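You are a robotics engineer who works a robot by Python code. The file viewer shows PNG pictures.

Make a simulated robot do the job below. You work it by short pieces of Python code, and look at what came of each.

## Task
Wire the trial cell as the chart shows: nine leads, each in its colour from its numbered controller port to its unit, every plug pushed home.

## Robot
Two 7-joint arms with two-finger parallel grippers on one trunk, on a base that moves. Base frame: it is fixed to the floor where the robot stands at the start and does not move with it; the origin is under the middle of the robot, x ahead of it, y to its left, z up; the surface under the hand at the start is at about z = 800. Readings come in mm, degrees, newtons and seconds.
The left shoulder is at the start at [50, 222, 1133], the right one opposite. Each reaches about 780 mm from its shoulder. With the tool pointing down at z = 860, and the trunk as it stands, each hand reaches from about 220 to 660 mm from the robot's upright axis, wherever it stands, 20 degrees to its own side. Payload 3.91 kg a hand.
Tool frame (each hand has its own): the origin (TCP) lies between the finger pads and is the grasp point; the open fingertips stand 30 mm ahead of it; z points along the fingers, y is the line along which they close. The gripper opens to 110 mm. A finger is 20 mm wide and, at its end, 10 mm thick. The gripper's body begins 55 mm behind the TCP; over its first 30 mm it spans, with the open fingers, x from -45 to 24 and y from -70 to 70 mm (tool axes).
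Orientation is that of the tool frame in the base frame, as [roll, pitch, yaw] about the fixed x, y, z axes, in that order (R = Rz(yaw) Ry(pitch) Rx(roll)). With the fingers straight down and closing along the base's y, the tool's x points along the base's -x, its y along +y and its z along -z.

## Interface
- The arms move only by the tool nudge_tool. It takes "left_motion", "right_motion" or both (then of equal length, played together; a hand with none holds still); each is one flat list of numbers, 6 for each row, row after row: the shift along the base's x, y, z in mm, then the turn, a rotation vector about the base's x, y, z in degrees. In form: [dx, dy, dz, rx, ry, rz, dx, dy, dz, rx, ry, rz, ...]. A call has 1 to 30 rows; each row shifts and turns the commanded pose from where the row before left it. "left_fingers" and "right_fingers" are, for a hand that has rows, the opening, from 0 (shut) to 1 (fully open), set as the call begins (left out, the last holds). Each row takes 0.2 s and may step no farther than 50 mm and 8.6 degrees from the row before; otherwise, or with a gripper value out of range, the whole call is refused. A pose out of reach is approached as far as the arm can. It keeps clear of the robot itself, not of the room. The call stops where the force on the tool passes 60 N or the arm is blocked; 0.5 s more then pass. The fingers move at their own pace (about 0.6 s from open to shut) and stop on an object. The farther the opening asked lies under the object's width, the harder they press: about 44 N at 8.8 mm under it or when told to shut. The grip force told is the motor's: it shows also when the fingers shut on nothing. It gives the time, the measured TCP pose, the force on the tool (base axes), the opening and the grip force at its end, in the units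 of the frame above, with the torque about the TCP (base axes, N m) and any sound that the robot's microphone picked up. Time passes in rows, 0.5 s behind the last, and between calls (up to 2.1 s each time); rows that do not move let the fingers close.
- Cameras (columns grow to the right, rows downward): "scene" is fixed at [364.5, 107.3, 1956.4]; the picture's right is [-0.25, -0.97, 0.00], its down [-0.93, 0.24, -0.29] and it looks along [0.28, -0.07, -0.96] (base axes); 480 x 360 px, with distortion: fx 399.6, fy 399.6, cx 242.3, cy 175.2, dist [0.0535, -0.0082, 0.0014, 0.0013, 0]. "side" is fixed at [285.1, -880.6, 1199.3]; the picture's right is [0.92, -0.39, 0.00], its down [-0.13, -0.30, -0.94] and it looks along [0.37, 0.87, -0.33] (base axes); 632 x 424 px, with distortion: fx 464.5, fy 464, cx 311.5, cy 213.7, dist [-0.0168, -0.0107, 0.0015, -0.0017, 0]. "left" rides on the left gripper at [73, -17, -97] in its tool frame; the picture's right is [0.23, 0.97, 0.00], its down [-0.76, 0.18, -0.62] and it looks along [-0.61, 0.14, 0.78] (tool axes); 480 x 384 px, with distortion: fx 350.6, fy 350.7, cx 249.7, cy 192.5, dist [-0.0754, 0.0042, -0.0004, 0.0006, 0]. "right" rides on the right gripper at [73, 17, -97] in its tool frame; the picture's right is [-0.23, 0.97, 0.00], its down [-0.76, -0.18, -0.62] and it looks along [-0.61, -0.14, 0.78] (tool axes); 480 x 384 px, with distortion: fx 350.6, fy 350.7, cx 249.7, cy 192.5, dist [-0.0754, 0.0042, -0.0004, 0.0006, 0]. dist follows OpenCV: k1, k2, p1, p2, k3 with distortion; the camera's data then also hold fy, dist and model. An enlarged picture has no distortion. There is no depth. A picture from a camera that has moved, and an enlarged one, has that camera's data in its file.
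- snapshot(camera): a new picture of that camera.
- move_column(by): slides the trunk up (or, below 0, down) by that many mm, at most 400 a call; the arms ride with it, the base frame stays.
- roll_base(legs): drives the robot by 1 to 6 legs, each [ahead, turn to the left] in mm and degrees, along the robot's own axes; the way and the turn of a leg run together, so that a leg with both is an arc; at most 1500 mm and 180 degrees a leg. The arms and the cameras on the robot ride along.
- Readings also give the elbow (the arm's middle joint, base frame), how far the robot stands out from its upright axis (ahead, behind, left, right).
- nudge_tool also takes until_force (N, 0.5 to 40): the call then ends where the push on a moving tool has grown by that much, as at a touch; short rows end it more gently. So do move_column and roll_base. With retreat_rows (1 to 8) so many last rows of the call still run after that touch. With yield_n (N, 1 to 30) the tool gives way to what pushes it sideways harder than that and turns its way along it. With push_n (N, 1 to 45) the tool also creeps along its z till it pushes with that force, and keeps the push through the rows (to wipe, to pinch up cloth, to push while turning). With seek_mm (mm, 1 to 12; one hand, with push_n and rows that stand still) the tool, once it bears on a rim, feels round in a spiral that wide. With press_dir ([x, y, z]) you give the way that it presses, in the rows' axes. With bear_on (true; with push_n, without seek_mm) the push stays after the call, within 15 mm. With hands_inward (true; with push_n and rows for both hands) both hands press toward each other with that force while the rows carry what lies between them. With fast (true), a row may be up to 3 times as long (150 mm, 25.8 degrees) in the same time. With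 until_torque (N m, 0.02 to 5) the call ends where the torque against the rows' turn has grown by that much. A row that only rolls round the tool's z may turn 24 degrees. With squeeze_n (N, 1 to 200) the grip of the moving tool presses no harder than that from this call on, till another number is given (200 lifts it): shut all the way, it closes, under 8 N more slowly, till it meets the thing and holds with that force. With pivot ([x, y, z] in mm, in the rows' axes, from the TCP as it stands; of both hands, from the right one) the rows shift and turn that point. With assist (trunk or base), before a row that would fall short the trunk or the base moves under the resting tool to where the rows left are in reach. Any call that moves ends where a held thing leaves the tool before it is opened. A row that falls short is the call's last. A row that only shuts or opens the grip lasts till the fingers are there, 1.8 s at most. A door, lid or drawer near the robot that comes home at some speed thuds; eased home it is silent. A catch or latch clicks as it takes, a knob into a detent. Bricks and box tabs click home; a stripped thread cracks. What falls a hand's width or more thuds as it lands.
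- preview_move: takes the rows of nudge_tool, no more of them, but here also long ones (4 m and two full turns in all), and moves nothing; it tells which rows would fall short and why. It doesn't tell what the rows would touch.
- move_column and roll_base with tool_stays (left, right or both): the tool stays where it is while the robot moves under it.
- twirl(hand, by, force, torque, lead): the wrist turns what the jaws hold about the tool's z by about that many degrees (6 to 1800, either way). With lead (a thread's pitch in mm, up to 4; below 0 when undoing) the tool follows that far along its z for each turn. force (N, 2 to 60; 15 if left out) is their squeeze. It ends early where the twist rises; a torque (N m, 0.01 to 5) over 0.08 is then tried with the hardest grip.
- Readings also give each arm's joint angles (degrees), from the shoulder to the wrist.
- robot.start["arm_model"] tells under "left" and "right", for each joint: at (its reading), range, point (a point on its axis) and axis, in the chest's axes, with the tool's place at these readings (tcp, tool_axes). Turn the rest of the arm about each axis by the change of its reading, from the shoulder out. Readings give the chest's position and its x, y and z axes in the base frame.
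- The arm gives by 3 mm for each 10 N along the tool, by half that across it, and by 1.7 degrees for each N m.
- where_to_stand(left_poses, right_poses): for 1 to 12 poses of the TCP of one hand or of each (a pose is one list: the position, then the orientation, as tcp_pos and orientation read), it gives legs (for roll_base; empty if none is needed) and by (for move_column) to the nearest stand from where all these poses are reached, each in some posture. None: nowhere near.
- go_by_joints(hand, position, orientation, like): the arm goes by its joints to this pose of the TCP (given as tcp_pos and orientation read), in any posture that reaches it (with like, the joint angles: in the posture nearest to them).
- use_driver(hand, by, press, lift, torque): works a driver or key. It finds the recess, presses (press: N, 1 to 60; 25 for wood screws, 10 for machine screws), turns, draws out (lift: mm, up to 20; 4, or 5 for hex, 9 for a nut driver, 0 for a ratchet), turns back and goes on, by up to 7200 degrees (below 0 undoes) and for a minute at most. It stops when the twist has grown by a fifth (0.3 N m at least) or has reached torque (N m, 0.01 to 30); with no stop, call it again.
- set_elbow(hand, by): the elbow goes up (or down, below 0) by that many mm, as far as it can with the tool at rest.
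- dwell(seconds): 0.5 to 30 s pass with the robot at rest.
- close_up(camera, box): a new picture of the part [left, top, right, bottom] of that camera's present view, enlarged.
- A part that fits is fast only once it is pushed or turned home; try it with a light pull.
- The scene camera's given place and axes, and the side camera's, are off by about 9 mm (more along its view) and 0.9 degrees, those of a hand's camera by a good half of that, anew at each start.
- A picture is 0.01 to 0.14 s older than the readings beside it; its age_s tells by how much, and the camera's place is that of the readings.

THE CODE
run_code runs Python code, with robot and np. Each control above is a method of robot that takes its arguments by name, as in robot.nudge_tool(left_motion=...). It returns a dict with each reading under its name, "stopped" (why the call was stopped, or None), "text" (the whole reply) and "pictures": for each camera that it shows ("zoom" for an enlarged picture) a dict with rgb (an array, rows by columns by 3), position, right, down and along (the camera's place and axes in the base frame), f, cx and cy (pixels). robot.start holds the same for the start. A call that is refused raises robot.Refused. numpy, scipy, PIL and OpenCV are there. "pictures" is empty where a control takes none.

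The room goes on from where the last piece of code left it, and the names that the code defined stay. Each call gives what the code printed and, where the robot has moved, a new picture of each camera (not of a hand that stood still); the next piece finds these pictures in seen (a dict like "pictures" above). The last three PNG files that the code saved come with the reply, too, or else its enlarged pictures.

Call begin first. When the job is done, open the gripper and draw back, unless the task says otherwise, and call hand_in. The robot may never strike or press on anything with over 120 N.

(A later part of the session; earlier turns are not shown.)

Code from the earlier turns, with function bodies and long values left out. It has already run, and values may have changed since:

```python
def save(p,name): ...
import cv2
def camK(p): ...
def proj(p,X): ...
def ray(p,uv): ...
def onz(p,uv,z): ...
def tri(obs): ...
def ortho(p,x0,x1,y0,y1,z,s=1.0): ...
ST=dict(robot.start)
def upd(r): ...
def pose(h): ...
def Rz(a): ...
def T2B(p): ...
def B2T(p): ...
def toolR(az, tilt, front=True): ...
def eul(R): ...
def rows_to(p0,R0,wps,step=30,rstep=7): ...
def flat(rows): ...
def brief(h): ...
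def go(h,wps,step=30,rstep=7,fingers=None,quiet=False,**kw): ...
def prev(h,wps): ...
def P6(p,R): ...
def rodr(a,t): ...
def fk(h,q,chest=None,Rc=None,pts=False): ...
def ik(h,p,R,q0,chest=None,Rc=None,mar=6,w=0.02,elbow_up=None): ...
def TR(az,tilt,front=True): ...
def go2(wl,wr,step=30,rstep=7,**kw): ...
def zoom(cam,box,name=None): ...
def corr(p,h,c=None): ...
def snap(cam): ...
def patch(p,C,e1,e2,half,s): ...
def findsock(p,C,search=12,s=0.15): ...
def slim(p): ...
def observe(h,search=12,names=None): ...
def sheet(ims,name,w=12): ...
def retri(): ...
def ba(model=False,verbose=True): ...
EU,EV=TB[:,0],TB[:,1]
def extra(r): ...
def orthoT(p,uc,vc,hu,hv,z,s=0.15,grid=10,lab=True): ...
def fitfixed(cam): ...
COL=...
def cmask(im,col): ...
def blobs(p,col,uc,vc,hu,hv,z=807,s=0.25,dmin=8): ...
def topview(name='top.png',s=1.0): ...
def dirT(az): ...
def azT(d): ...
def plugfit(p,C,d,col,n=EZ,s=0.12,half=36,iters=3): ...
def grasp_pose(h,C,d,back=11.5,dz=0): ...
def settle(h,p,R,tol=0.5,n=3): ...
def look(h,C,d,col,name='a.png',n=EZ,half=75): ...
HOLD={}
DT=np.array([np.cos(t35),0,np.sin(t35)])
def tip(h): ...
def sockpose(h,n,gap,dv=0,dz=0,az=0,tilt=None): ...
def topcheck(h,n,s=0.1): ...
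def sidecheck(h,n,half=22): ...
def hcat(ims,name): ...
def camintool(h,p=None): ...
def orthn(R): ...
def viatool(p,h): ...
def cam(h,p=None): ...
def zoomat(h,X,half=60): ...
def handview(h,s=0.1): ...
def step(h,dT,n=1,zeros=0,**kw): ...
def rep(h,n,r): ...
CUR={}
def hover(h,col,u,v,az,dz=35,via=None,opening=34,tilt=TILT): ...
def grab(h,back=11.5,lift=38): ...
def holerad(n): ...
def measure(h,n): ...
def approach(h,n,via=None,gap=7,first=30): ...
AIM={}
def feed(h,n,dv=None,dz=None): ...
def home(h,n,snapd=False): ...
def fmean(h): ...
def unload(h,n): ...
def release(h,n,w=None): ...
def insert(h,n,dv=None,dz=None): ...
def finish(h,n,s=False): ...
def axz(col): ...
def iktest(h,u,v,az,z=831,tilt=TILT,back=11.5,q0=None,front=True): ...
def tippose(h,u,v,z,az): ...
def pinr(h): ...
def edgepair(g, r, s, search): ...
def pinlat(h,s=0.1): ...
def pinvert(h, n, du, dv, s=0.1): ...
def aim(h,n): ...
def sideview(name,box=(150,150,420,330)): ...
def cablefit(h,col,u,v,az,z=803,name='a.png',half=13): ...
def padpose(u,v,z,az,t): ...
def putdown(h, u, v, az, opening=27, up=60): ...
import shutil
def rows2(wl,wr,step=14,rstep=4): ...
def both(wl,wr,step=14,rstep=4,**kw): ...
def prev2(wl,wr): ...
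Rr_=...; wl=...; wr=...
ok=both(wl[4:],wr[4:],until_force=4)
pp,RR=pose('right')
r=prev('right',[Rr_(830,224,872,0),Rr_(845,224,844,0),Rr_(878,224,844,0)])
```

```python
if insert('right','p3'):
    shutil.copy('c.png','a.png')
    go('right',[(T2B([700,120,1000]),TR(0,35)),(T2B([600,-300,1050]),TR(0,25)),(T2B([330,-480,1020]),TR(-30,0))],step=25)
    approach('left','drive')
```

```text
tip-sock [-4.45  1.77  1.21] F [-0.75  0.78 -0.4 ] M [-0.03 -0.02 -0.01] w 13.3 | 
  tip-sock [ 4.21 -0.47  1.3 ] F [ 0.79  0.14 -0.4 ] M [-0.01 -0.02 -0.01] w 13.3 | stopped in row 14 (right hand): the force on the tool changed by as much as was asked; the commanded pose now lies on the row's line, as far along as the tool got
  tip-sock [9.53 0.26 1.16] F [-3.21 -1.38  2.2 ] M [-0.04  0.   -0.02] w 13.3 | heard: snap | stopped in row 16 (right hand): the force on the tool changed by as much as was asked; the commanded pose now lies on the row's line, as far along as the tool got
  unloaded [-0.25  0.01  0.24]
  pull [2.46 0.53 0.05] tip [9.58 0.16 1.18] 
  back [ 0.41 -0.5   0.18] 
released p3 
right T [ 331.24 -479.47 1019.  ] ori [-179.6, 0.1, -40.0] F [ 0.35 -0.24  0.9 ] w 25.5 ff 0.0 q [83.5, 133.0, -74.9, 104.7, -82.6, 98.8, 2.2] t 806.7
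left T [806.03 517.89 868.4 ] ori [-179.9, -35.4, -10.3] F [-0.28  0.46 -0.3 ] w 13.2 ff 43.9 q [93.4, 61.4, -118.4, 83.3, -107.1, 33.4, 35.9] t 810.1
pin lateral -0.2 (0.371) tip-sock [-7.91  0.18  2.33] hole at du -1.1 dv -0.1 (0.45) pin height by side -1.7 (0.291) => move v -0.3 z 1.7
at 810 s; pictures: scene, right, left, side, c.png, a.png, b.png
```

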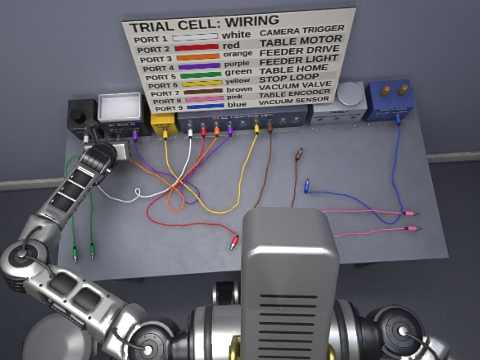

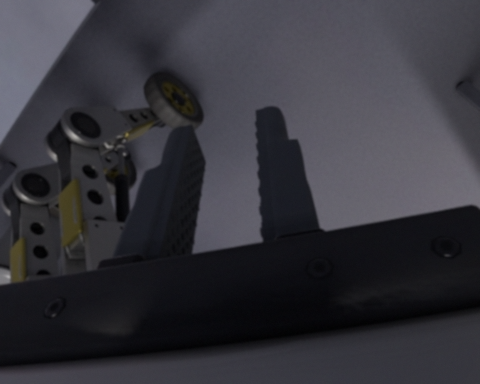

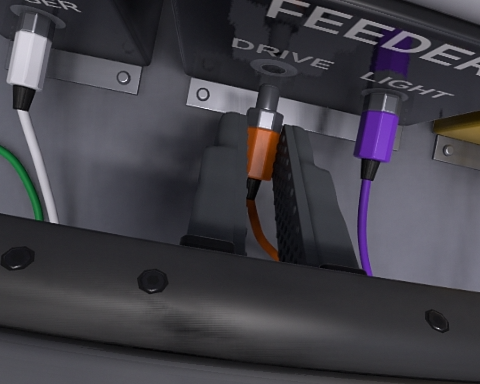

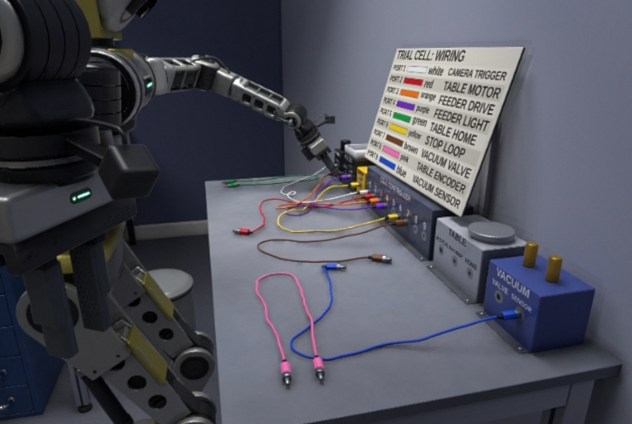

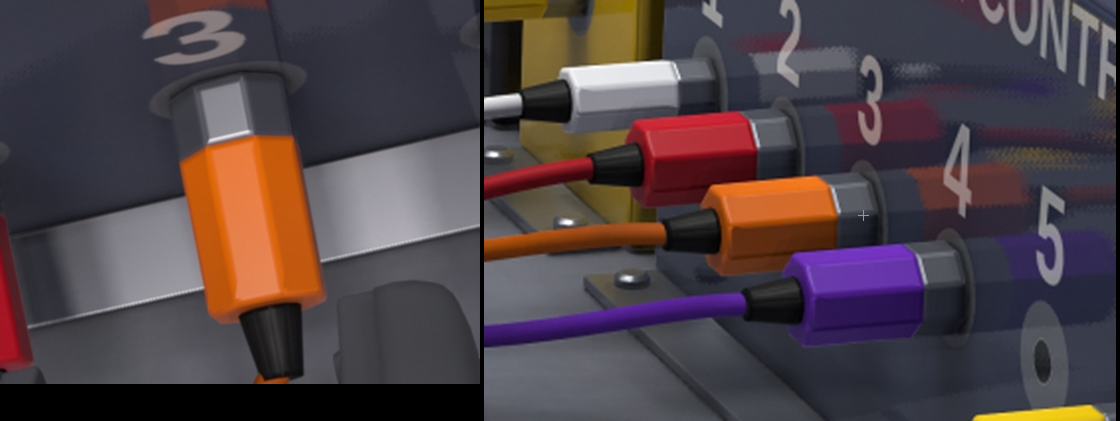

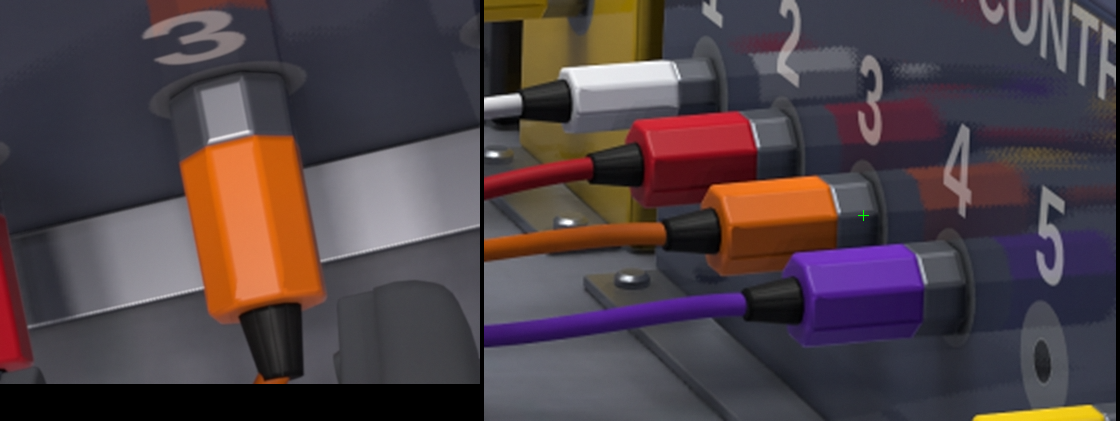

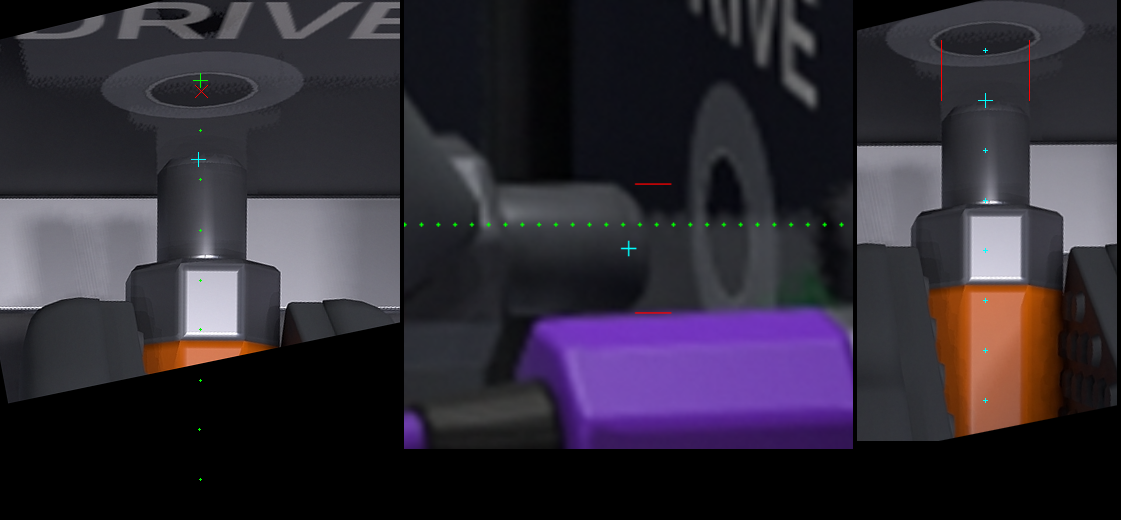

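```python
if insert('left','drive'):
    go('left',[(T2B([700,560,1020]),TR(0,30)),(T2B([520,660,1030]),TR(-30,10))],step=25)
    r=upd(robot.roll_base(legs=[[-35,0]])); print(r['stopped'],extra(r),B2T([*ST['robot x, y, heading'][:2],0]),ST['robot x, y, heading'])
    topview('a.png');
```

```text
tip-sock [-5.98 -0.4   3.53] F [ 0.34  0.36 -0.2 ] M [-0.    0.01 -0.03] w 13.2 | 
  tip-sock [5.44 0.92 2.2 ] F [-1.77  1.42  0.2 ] M [0.07 0.04 0.09] w 13.2 | stopped in row 15 (left hand): the force on the tool changed by as much as was asked; the commanded pose now lies on the row's line, as far along as the tool got
  tip-sock [10.8   0.02  2.72] F [-4.46  2.87  1.5 ] M [0.09 0.09 0.08] w 13.2 | heard: snap | stopped in row 16 (left hand): the force on the tool changed by as much as was asked; the commanded pose now lies on the row's line, as far along as the tool got
  unloaded [ 0.18  3.74 -0.62]
  pull [ 4.31  4.24 -1.58] tip [10.69  0.08  2.67] 
  back [ 0.05  3.17 -1.62] 
released drive 
left T [ 520.73  659.72 1029.  ] ori [179.7, -10.2, -40.0] F [ 0.74 -0.17  0.4 ] w 25.5 ff 0.1 q [123.8, 106.5, -98.1, 101.2, -88.5, 107.4, -32.7] t 830.4
None  [201.38 119.5    0.  ] [219.0, 82.9, -10.6]
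at 831 s; pictures: scene, right, left, side, b.png, c.png, a.png
```

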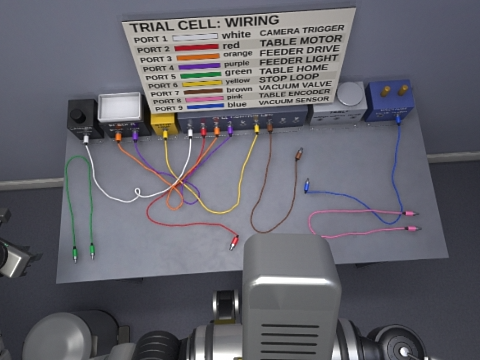

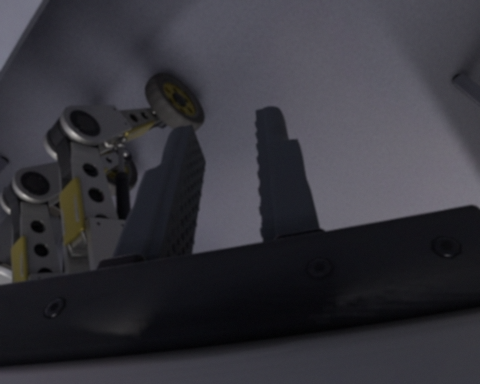

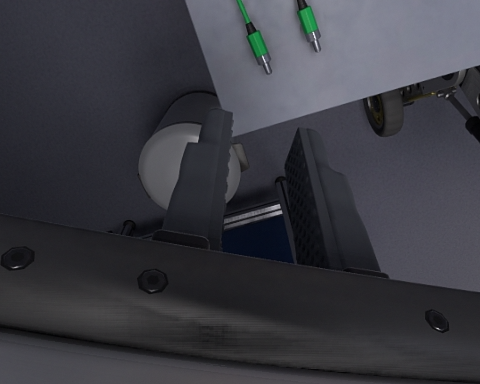

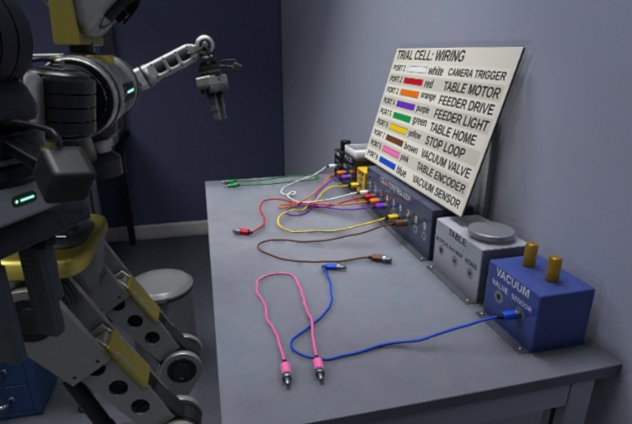

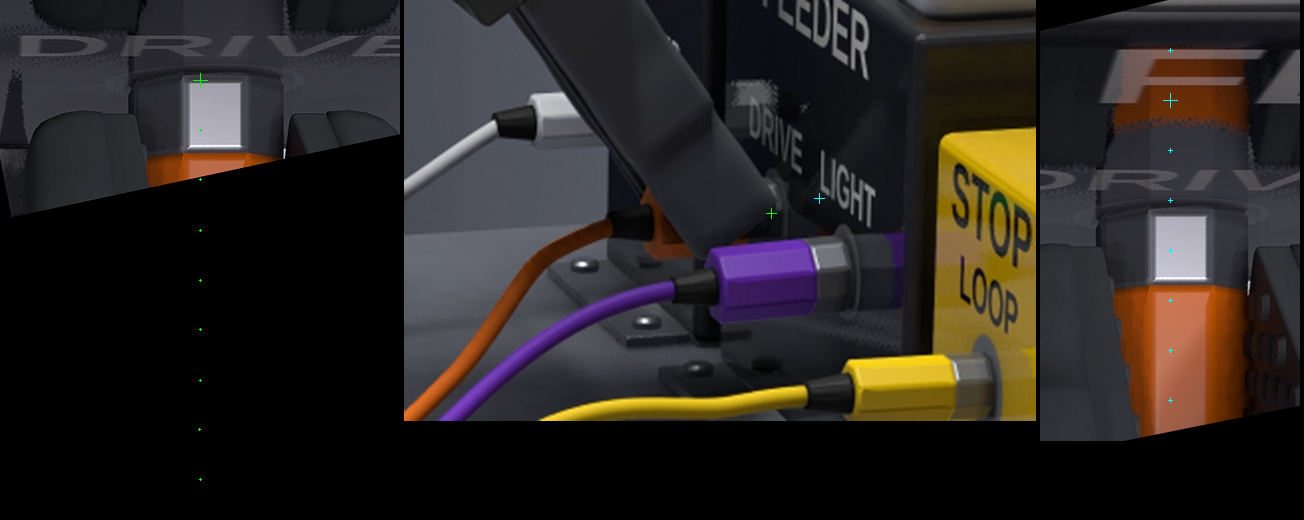

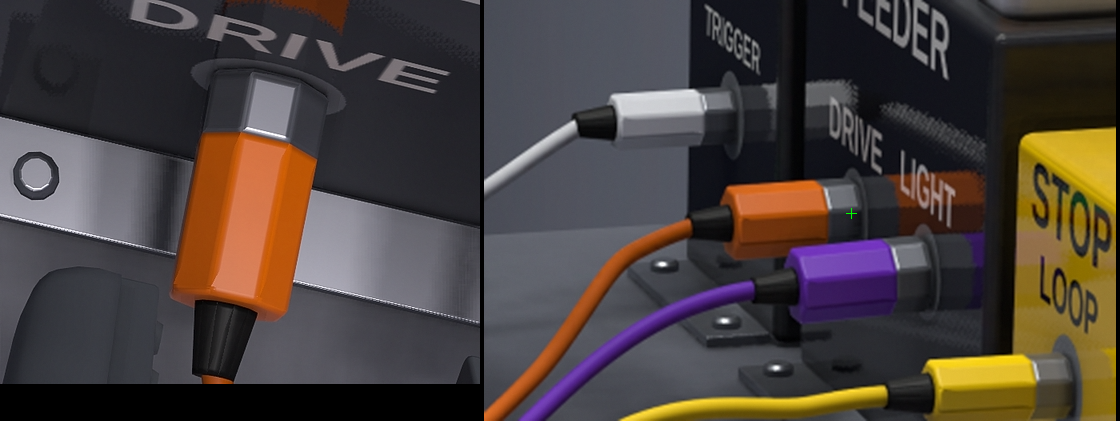

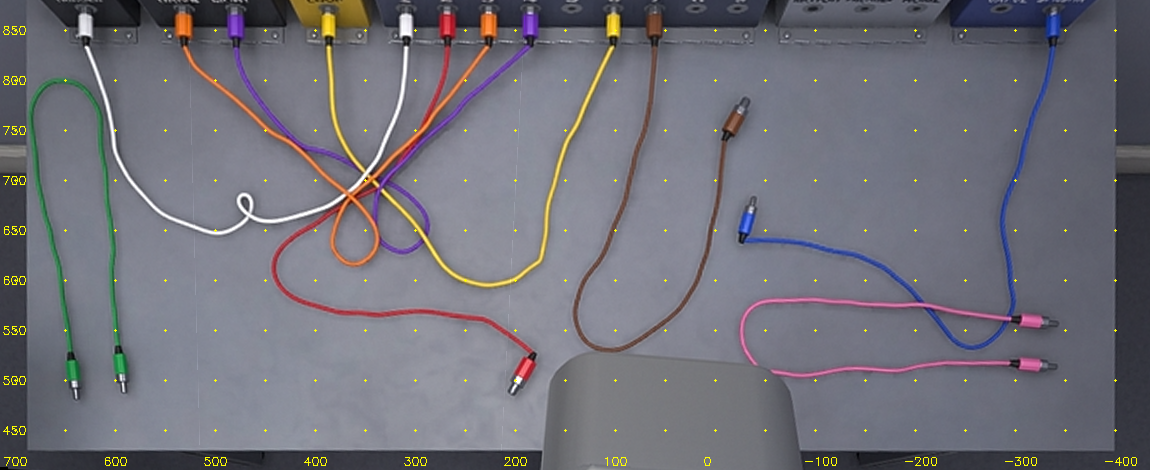

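```python
hover('right','brown',760,-27,-30,via=[(T2B([560,-330,1030]),TR(-20,25)),(T2B([700,-80,980]),TR(-25,35))],opening=32)
```

```text
right T [750.55 -20.6  864.4 ] ori [179.9, -35.1, -39.7] F [-0.31  0.05  0.4 ] w 32.5 ff 0.0 q [71.0, 25.2, -85.0, 88.9, -142.1, 88.6, 94.0] t 839.8
plug not found
at 840 s; pictures: scene, right, side, a.png
```

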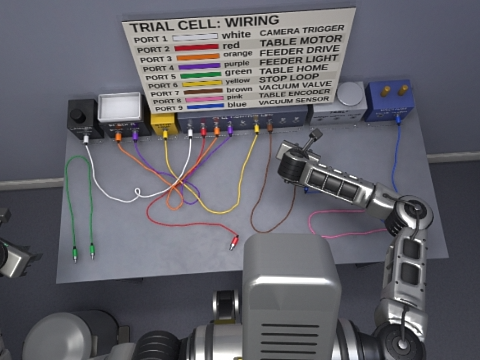

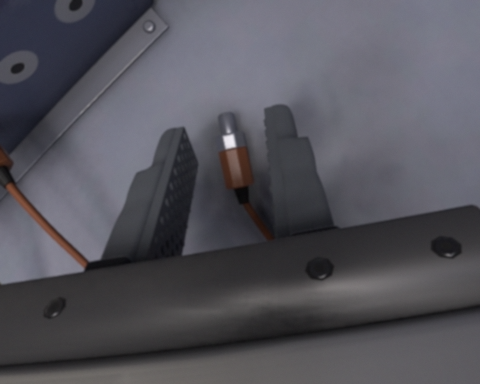

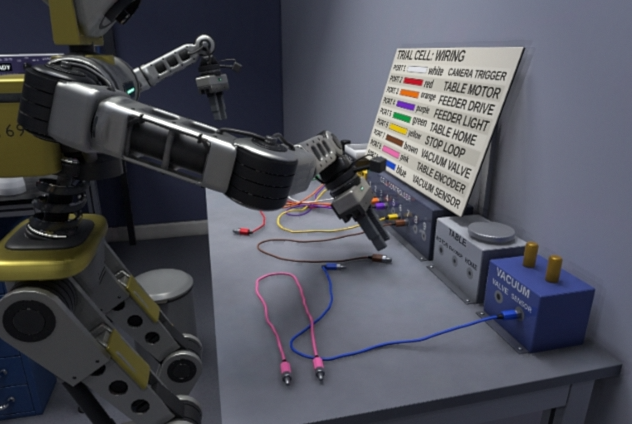

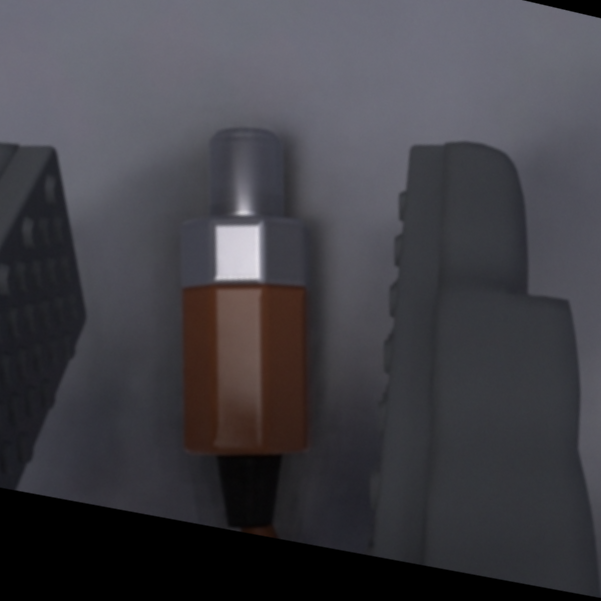

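```python
def cmask(im,col):
    hsv=cv2.cvtColor(im.astype(np.float32)/255,cv2.COLOR_RGB2HSV); H,S_,V=hsv[...,0],hsv[...,1],hsv[...,2]
    if col=='white':
        bg=np.median(V[V>0.05]); return (V>min(bg*1.25,0.9))&(S_<0.16)
    h0,dh=COL[col]
    if col=='red': h0=355
    if col=='brown': h0,dh=12,22
    smin={'brown':0.16,'pink':0.22,'green':0.22,'red':0.28}.get(col,0.38)
    return (np.abs((H-h0+180)%360-180)<dh)&(S_>smin)&(V>0.08)
C,d,im=look('right',T2B([756,-18,807.7]),dirT(-30),'brown',name='c.png',half=85); CUR['right']=dict(C=C,d=d,col='brown')
if C is not None and grab('right',lift=15):
    putdown('right',745,28,0,opening=26)
    hover('right','blue',660,-42,-12,opening=30)
```

```text
brown C [755.99 -17.17 807.7 ] az -29.3 {'len': np.float64(20.3), 'wid': 15.2, 'kl': np.float64(-0.4), 'kr': np.float64(0.3)}
brown C [754.74 -18.18 807.7 ] az -29.1 {'len': np.float64(20.4), 'wid': 15.1, 'kl': np.float64(-0.7), 'kr': np.float64(-0.0)}
brown C [754.79 -17.48 807.7 ] az -29.0 {'len': np.float64(20.9), 'wid': 15.6, 'kl': np.float64(-0.7), 'kr': np.float64(0.6)}
in tool [-5.52 -0.48 26.74] [0.82 0.   0.57] tcp z 832.8
width 13.5 44.2 
right T [733.9   27.44 832.6 ] ori [-179.9, -35.0, -10.1] F [-0.31 -0.56 -0.4 ] w 13.5 ff 44.0 q [68.9, 28.0, -90.0, 94.3, -143.7, 70.1, 75.8] t 848.2
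right T [649.84 -39.7  865.8 ] ori [-179.9, -35.1, -22.0] F [-0.6   1.11  0.8 ] w 30.6 ff 0.0 q [70.2, 43.0, -90.4, 119.8, -144.8, 85.5, 91.8] t 853.4
blue C [654.9  -31.07 805.6 ] az -15.6 {'len': np.float64(20.6), 'wid': 12.7, 'kl': np.float64(-0.5), 'kr': np.float64(0.1)}
at 853 s; pictures: scene, right, side, c.png, a.png
```

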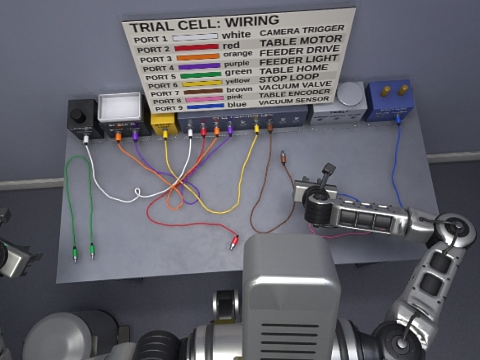

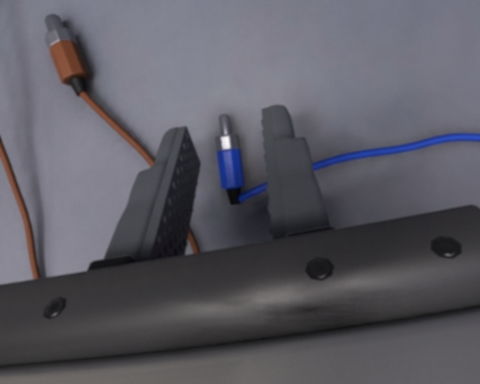

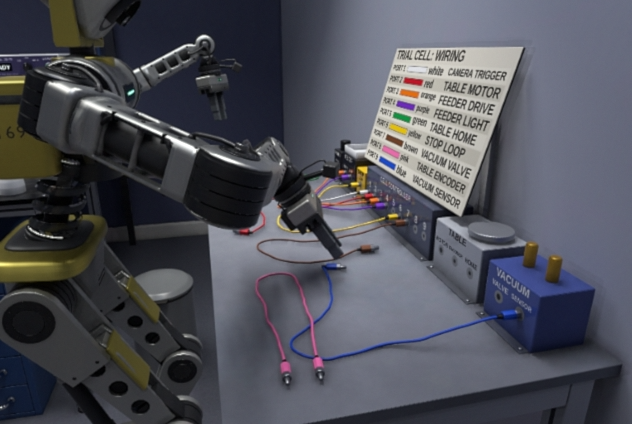

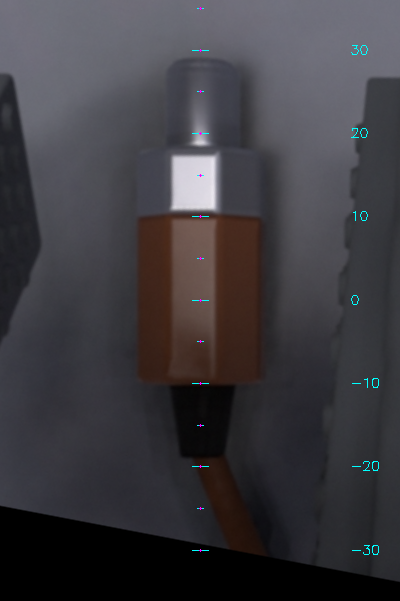

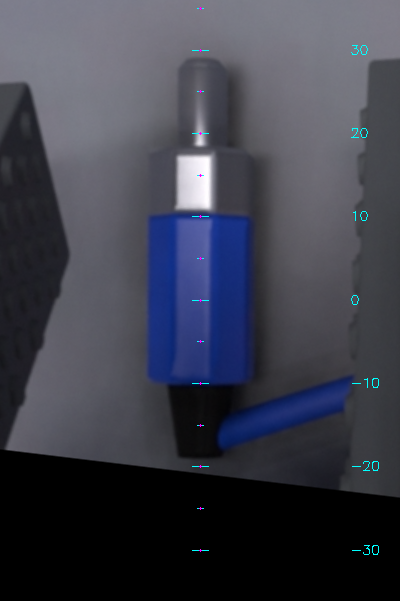

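```python
upd(robot.nudge_tool(right_motion=[0]*12,right_fingers=22/110))
if grab('right',back=10.5):
    r=go('right',[tippose('right',760,-30,856,-5)],step=10,until_force=4)
    if not r['stopped']: approach('right','p9')
```

```text
blue C [655.96 -30.86 805.6 ] az -16.4 {'len': np.float64(20.6), 'wid': 12.5, 'kl': np.float64(0.7), 'kr': np.float64(-0.4)}
blue C [655.26 -31.54 805.6 ] az -16.0 {'len': np.float64(20.6), 'wid': 12.7, 'kl': np.float64(0.5), 'kr': np.float64(-0.5)}
in tool [-5.8   0.59 26.21] [ 0.82 -0.01  0.57] tcp z 830.4
width 10.6 43.9 
right T [722.2 -26.8 879.4] ori [-179.8, -35.1, -15.0] F [-0.27  0.36 -0.6 ] w 10.6 ff 43.9 q [72.7, 38.1, -87.1, 104.2, -139.1, 75.3, 76.3] t 862.8
right T [808.06 -15.08 868.  ] ori [179.9, -35.0, -10.0] F [-0.12  0.69 -0.5 ] w 10.6 ff 44.2 q [74.5, 27.8, -87.0, 79.4, -133.1, 63.2, 60.6] t 866.3
pin lateral -0.3 (0.158) tip-sock [-6.35  1.79  0.01] hole at du -2.0 dv 0.6 (0.46) pin height by side -0.7 (0.114) => move v -1.2 z 0.7
at 866 s; pictures: scene, right, side, a.png, b.png
```

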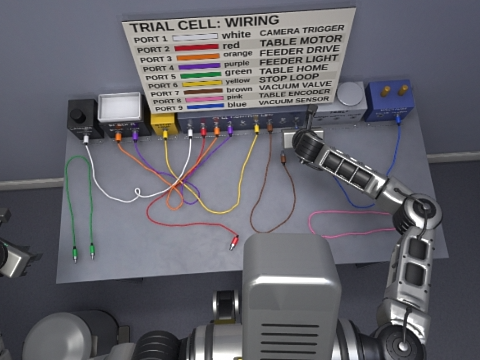

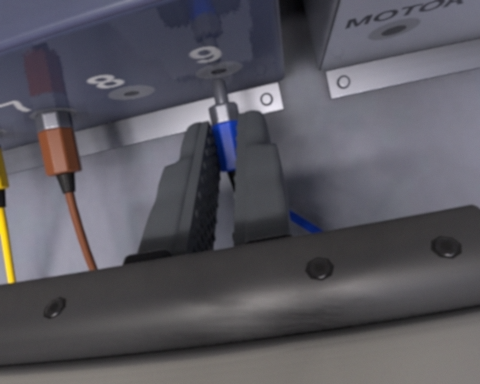

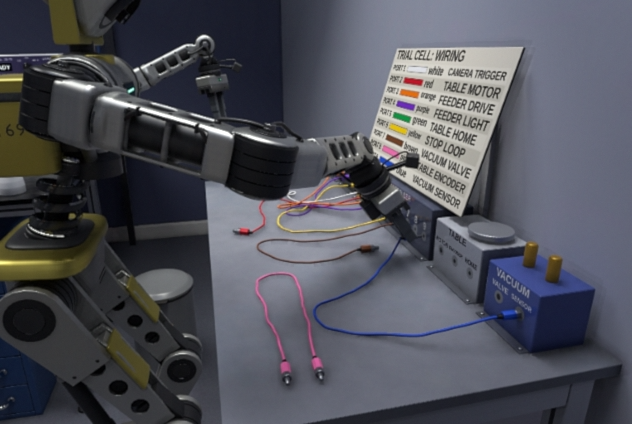

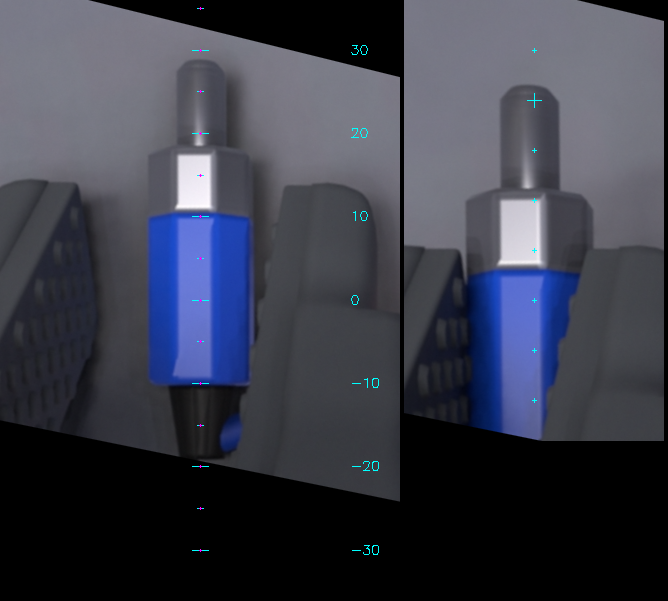

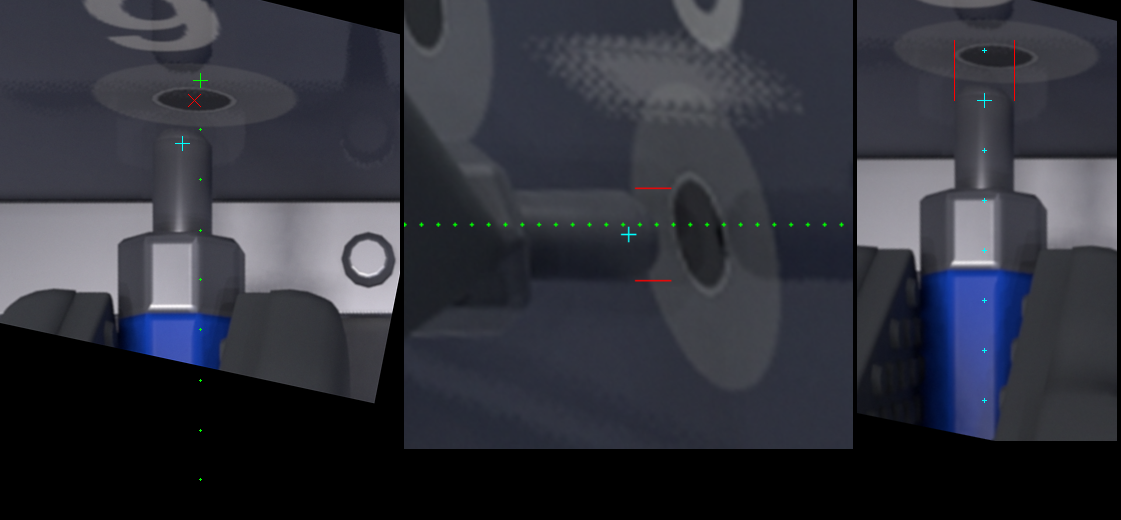

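```python
HOLD['right']['tip']=HOLD['right']['tip']+1.4*DT; AIM['right']=(AIM['right'][0],AIM['right'][1],AIM['right'][2]-1.4)
if insert('right','p9'):
    hover('right','brown',740,35,10,opening=32)
```

```text
tip-sock [-4.48 -0.45  1.05] F [-0.05  0.3  -0.1 ] M [-0.    0.02  0.01] w 10.6 | 
  tip-sock [4.75 0.32 1.16] F [-0.86  0.26  0.4 ] M [-0.03 -0.02  0.01] w 10.6 | stopped in row 13 (right hand): the force on the tool changed by as much as was asked; the commanded pose now lies on the row's line, as far along as the tool got
  tip-sock [11.38  0.2   0.68] F [-3.58 -1.03  1.  ] M [-0.    0.01 -0.01] w 10.6 | heard: snap | stopped in row 16 (right hand): the force on the tool changed by as much as was asked; the commanded pose now lies on the row's line, as far along as the tool got
  unloaded [ 0.2   1.51 -0.48]
  pull [ 2.55  1.76 -0.37] tip [11.34  0.23  0.7 ] 
  back [0.25 1.01 0.3 ] 
released p9 
right T [728.7   33.33 864.6 ] ori [180.0, -35.2, 0.0] F [-1.07  0.32  0.6 ] w 31.6 ff 0.2 q [72.2, 31.5, -88.7, 99.1, -138.1, 67.4, 65.6] t 882.9
brown C [744.77  30.37 807.7 ] az 1.8 {'len': np.float64(20.8), 'wid': 11.6, 'kl': np.float64(-2.2), 'kr': np.float64(2.0)}
at 883 s; pictures: scene, right, side, b.png, c.png, a.png
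```

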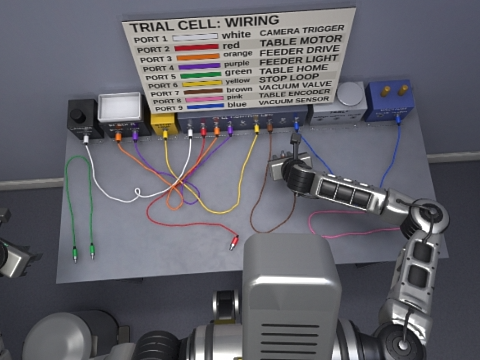

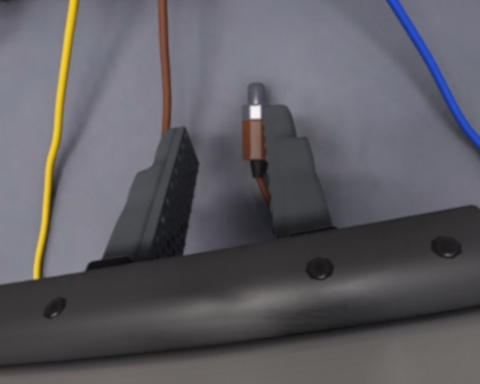

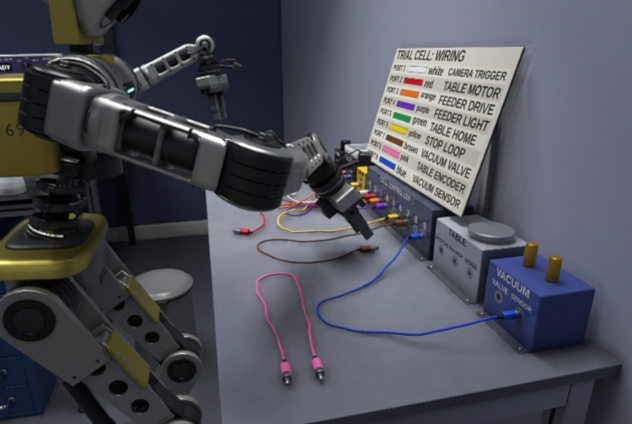

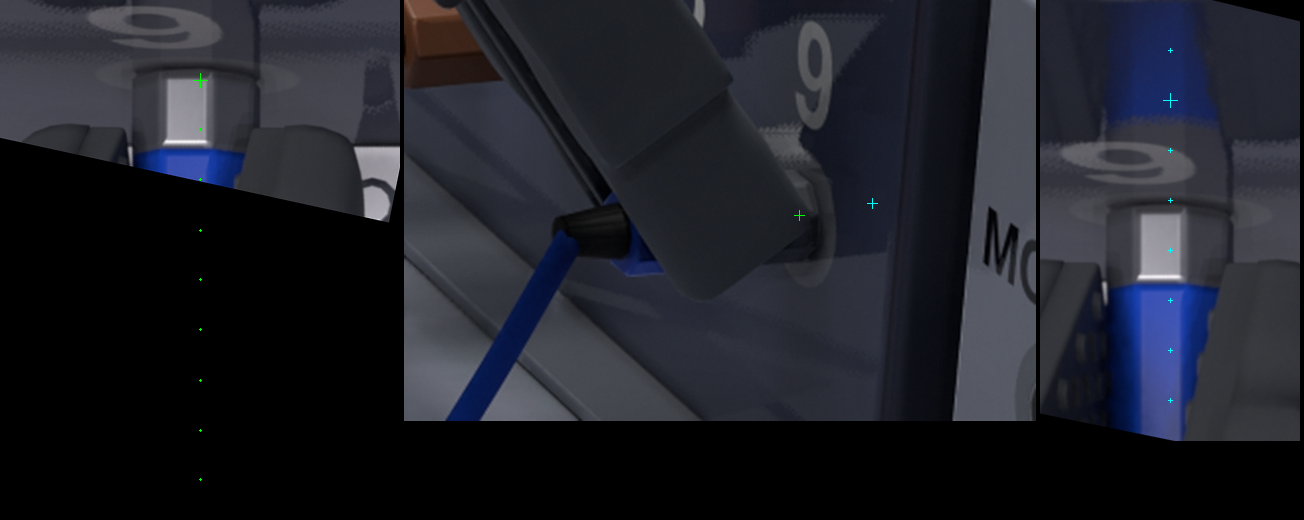

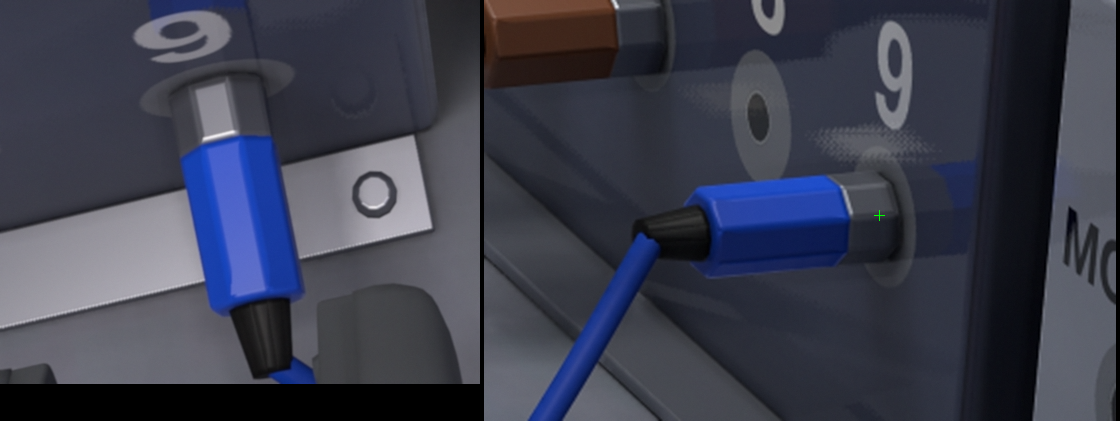

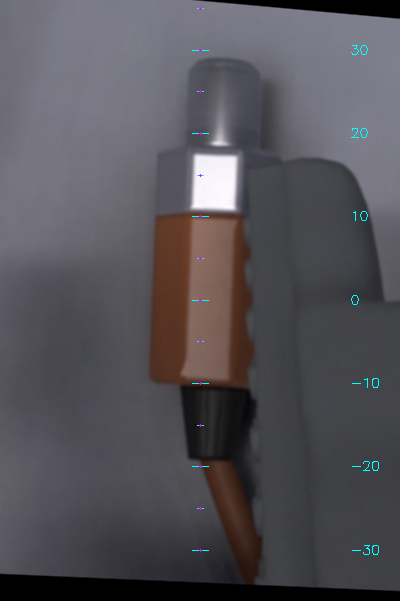

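```python
CUR['right'].update(C=T2B([744.8,28.3,807.7]),d=dirT(0))
if grab('right',lift=50):
    r=go('right',[tippose('right',750,-10,940,-5),tippose('right',740,-140,1000,-15),tippose('right',760,-265,950,-10),tippose('right',800,-271,865,0)],step=14,rstep=4,until_force=4)
    if not r['stopped']: approach('right','valve')
    topview('c.png');
```

```text
brown C [746.06  28.75 807.7 ] az -0.2 {'len': np.float64(20.6), 'wid': 15.4, 'kl': np.float64(-1.0), 'kr': np.float64(0.2)}
brown C [745.04  29.73 807.7 ] az -0.1 {'len': np.float64(20.8), 'wid': 15.6, 'kl': np.float64(-0.3), 'kr': np.float64(0.7)}
in tool [-4.52 -0.74 25.33] [ 0.82 -0.    0.58] tcp z 831.0
width 13.7 43.7 
right T [ 761.07 -272.07  885.6 ] ori [-180.0, -35.5, -9.9] F [-0.8  -0.65 -0.5 ] w 13.7 ff 44.3 q [71.1, 64.6, -81.1, 87.9, -114.8, 49.5, 29.9] t 907.9
right T [ 806.78 -271.05  867.3 ] ori [-180.0, -34.9, -10.0] F [ 0.75  0.34 -0.2 ] w 13.7 ff 43.6 q [70.9, 54.6, -80.5, 72.2, -111.4, 47.6, 22.5] t 911.3
pin lateral -0.2 (0.223) tip-sock [-7.14  0.6   0.7 ] hole at du -0.9 dv 0.9 (0.45) pin height by side -0.5 (0.084) => move v 0.3 z 0.5
at 911 s; pictures: scene, right, side, a.png, b.png, c.png
```

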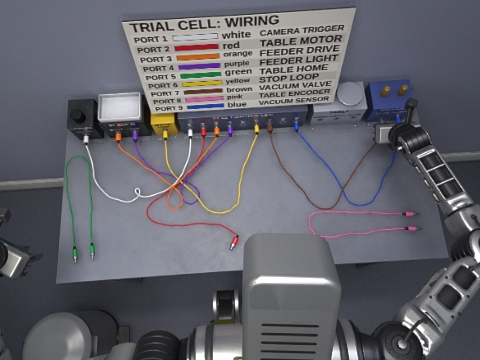

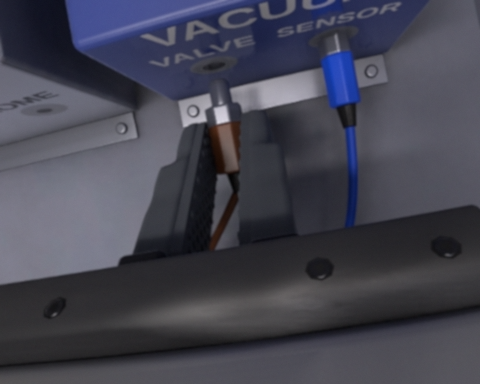

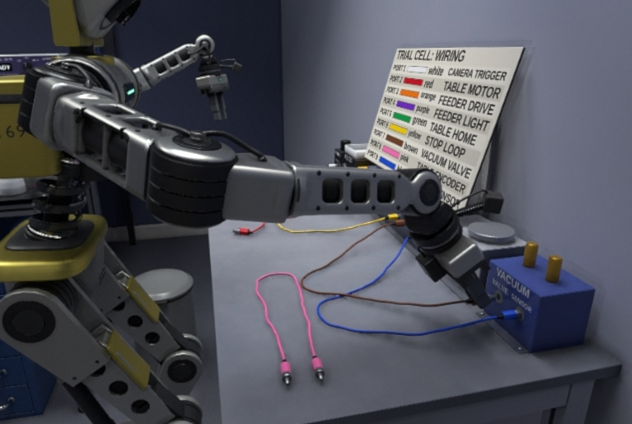

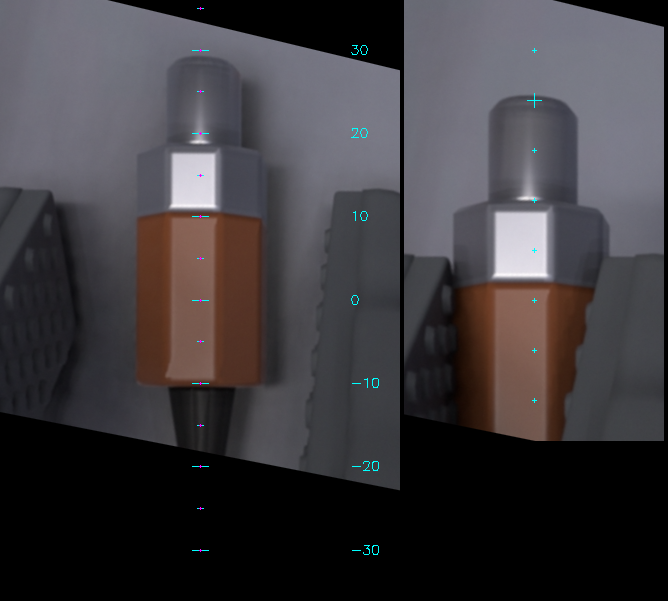

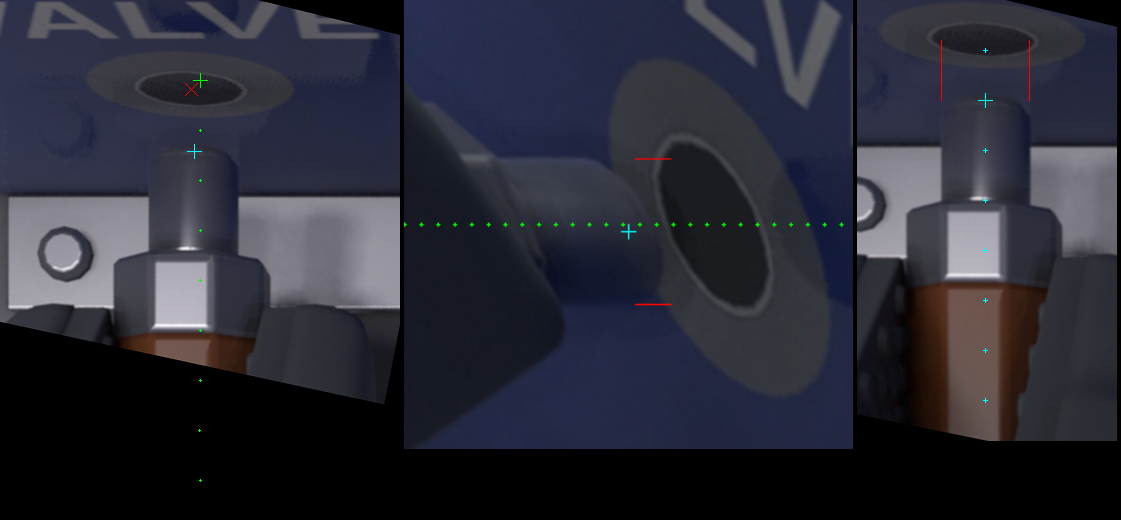

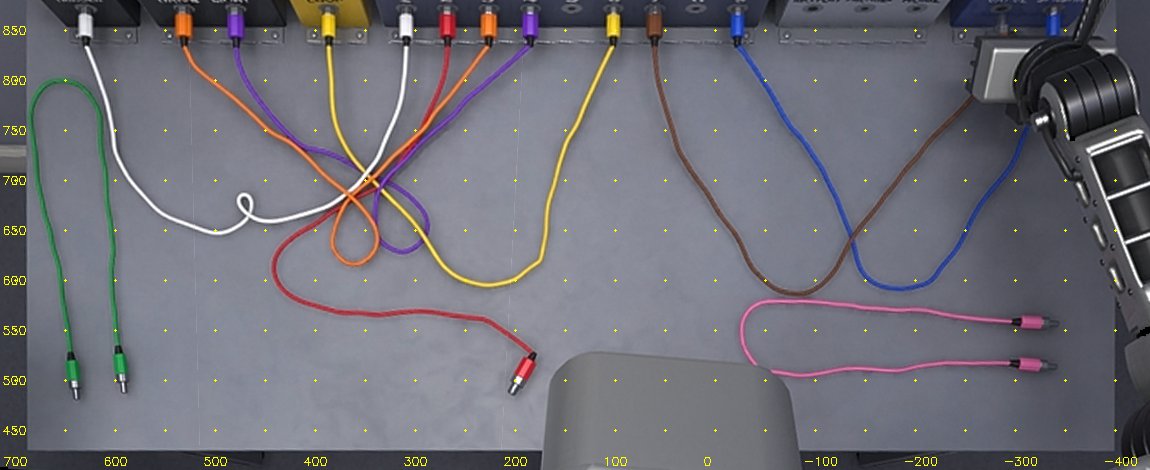

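```python
if insert('right','valve'):
    p,R=grasp_pose('right',T2B([511,192,807]),dirT(152))
    via=[(T2B([700,-200,1000]),TR(10,35)),(T2B([600,50,1000]),TR(80,35)),(T2B([540,170,960]),TR(140,35))]
    r=prev('right',via+[(p+[0,0,80],R),(p,R)])
    if 'every row' in r['text']: hover('right','red',511,192,152,via=via,opening=34)
```

```text
tip-sock [-4.91 -0.53 -0.6 ] F [0.2  0.03 0.1 ] M [ 0.01 -0.03  0.02] w 13.7 | 
  tip-sock [ 4.79 -0.75  0.86] F [ 1.34 -0.68 -0.8 ] M [-0.04  0.   -0.01] w 13.7 | stopped in row 14 (right hand): the force on the tool changed by as much as was asked; the commanded pose now lies on the row's line, as far along as the tool got
  tip-sock [10.59 -0.17  1.46] F [-4.71  0.8   1.7 ] M [-0.    0.02  0.03] w 13.7 | heard: snap | stopped in row 16 (right hand): the force on the tool changed by as much as was asked; the commanded pose now lies on the row's line, as far along as the tool got
  unloaded [ 0.03 -0.06 -0.24]
  pull [ 4.83 -0.7  -0.57] tip [10.6  -0.12  1.62] 
  back [ 0.17 -0.23  0.57] 
released valve 
every row is in reach
right T [520.6  187.08 864.3 ] ori [-179.9, -34.6, 141.8] F [-0.33  0.15  0.  ] w 34.5 ff 0.0 q [69.6, 10.0, -85.2, 86.3, -76.1, 82.5, -79.3] t 934.2
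red C [511.62 186.39 807.7 ] az 150.4 {'len': np.float64(20.6), 'wid': 15.5, 'kl': np.float64(0.3), 'kr': np.float64(0.7)}
at 934 s; pictures: scene, right, side, b.png, c.png, a.png
```

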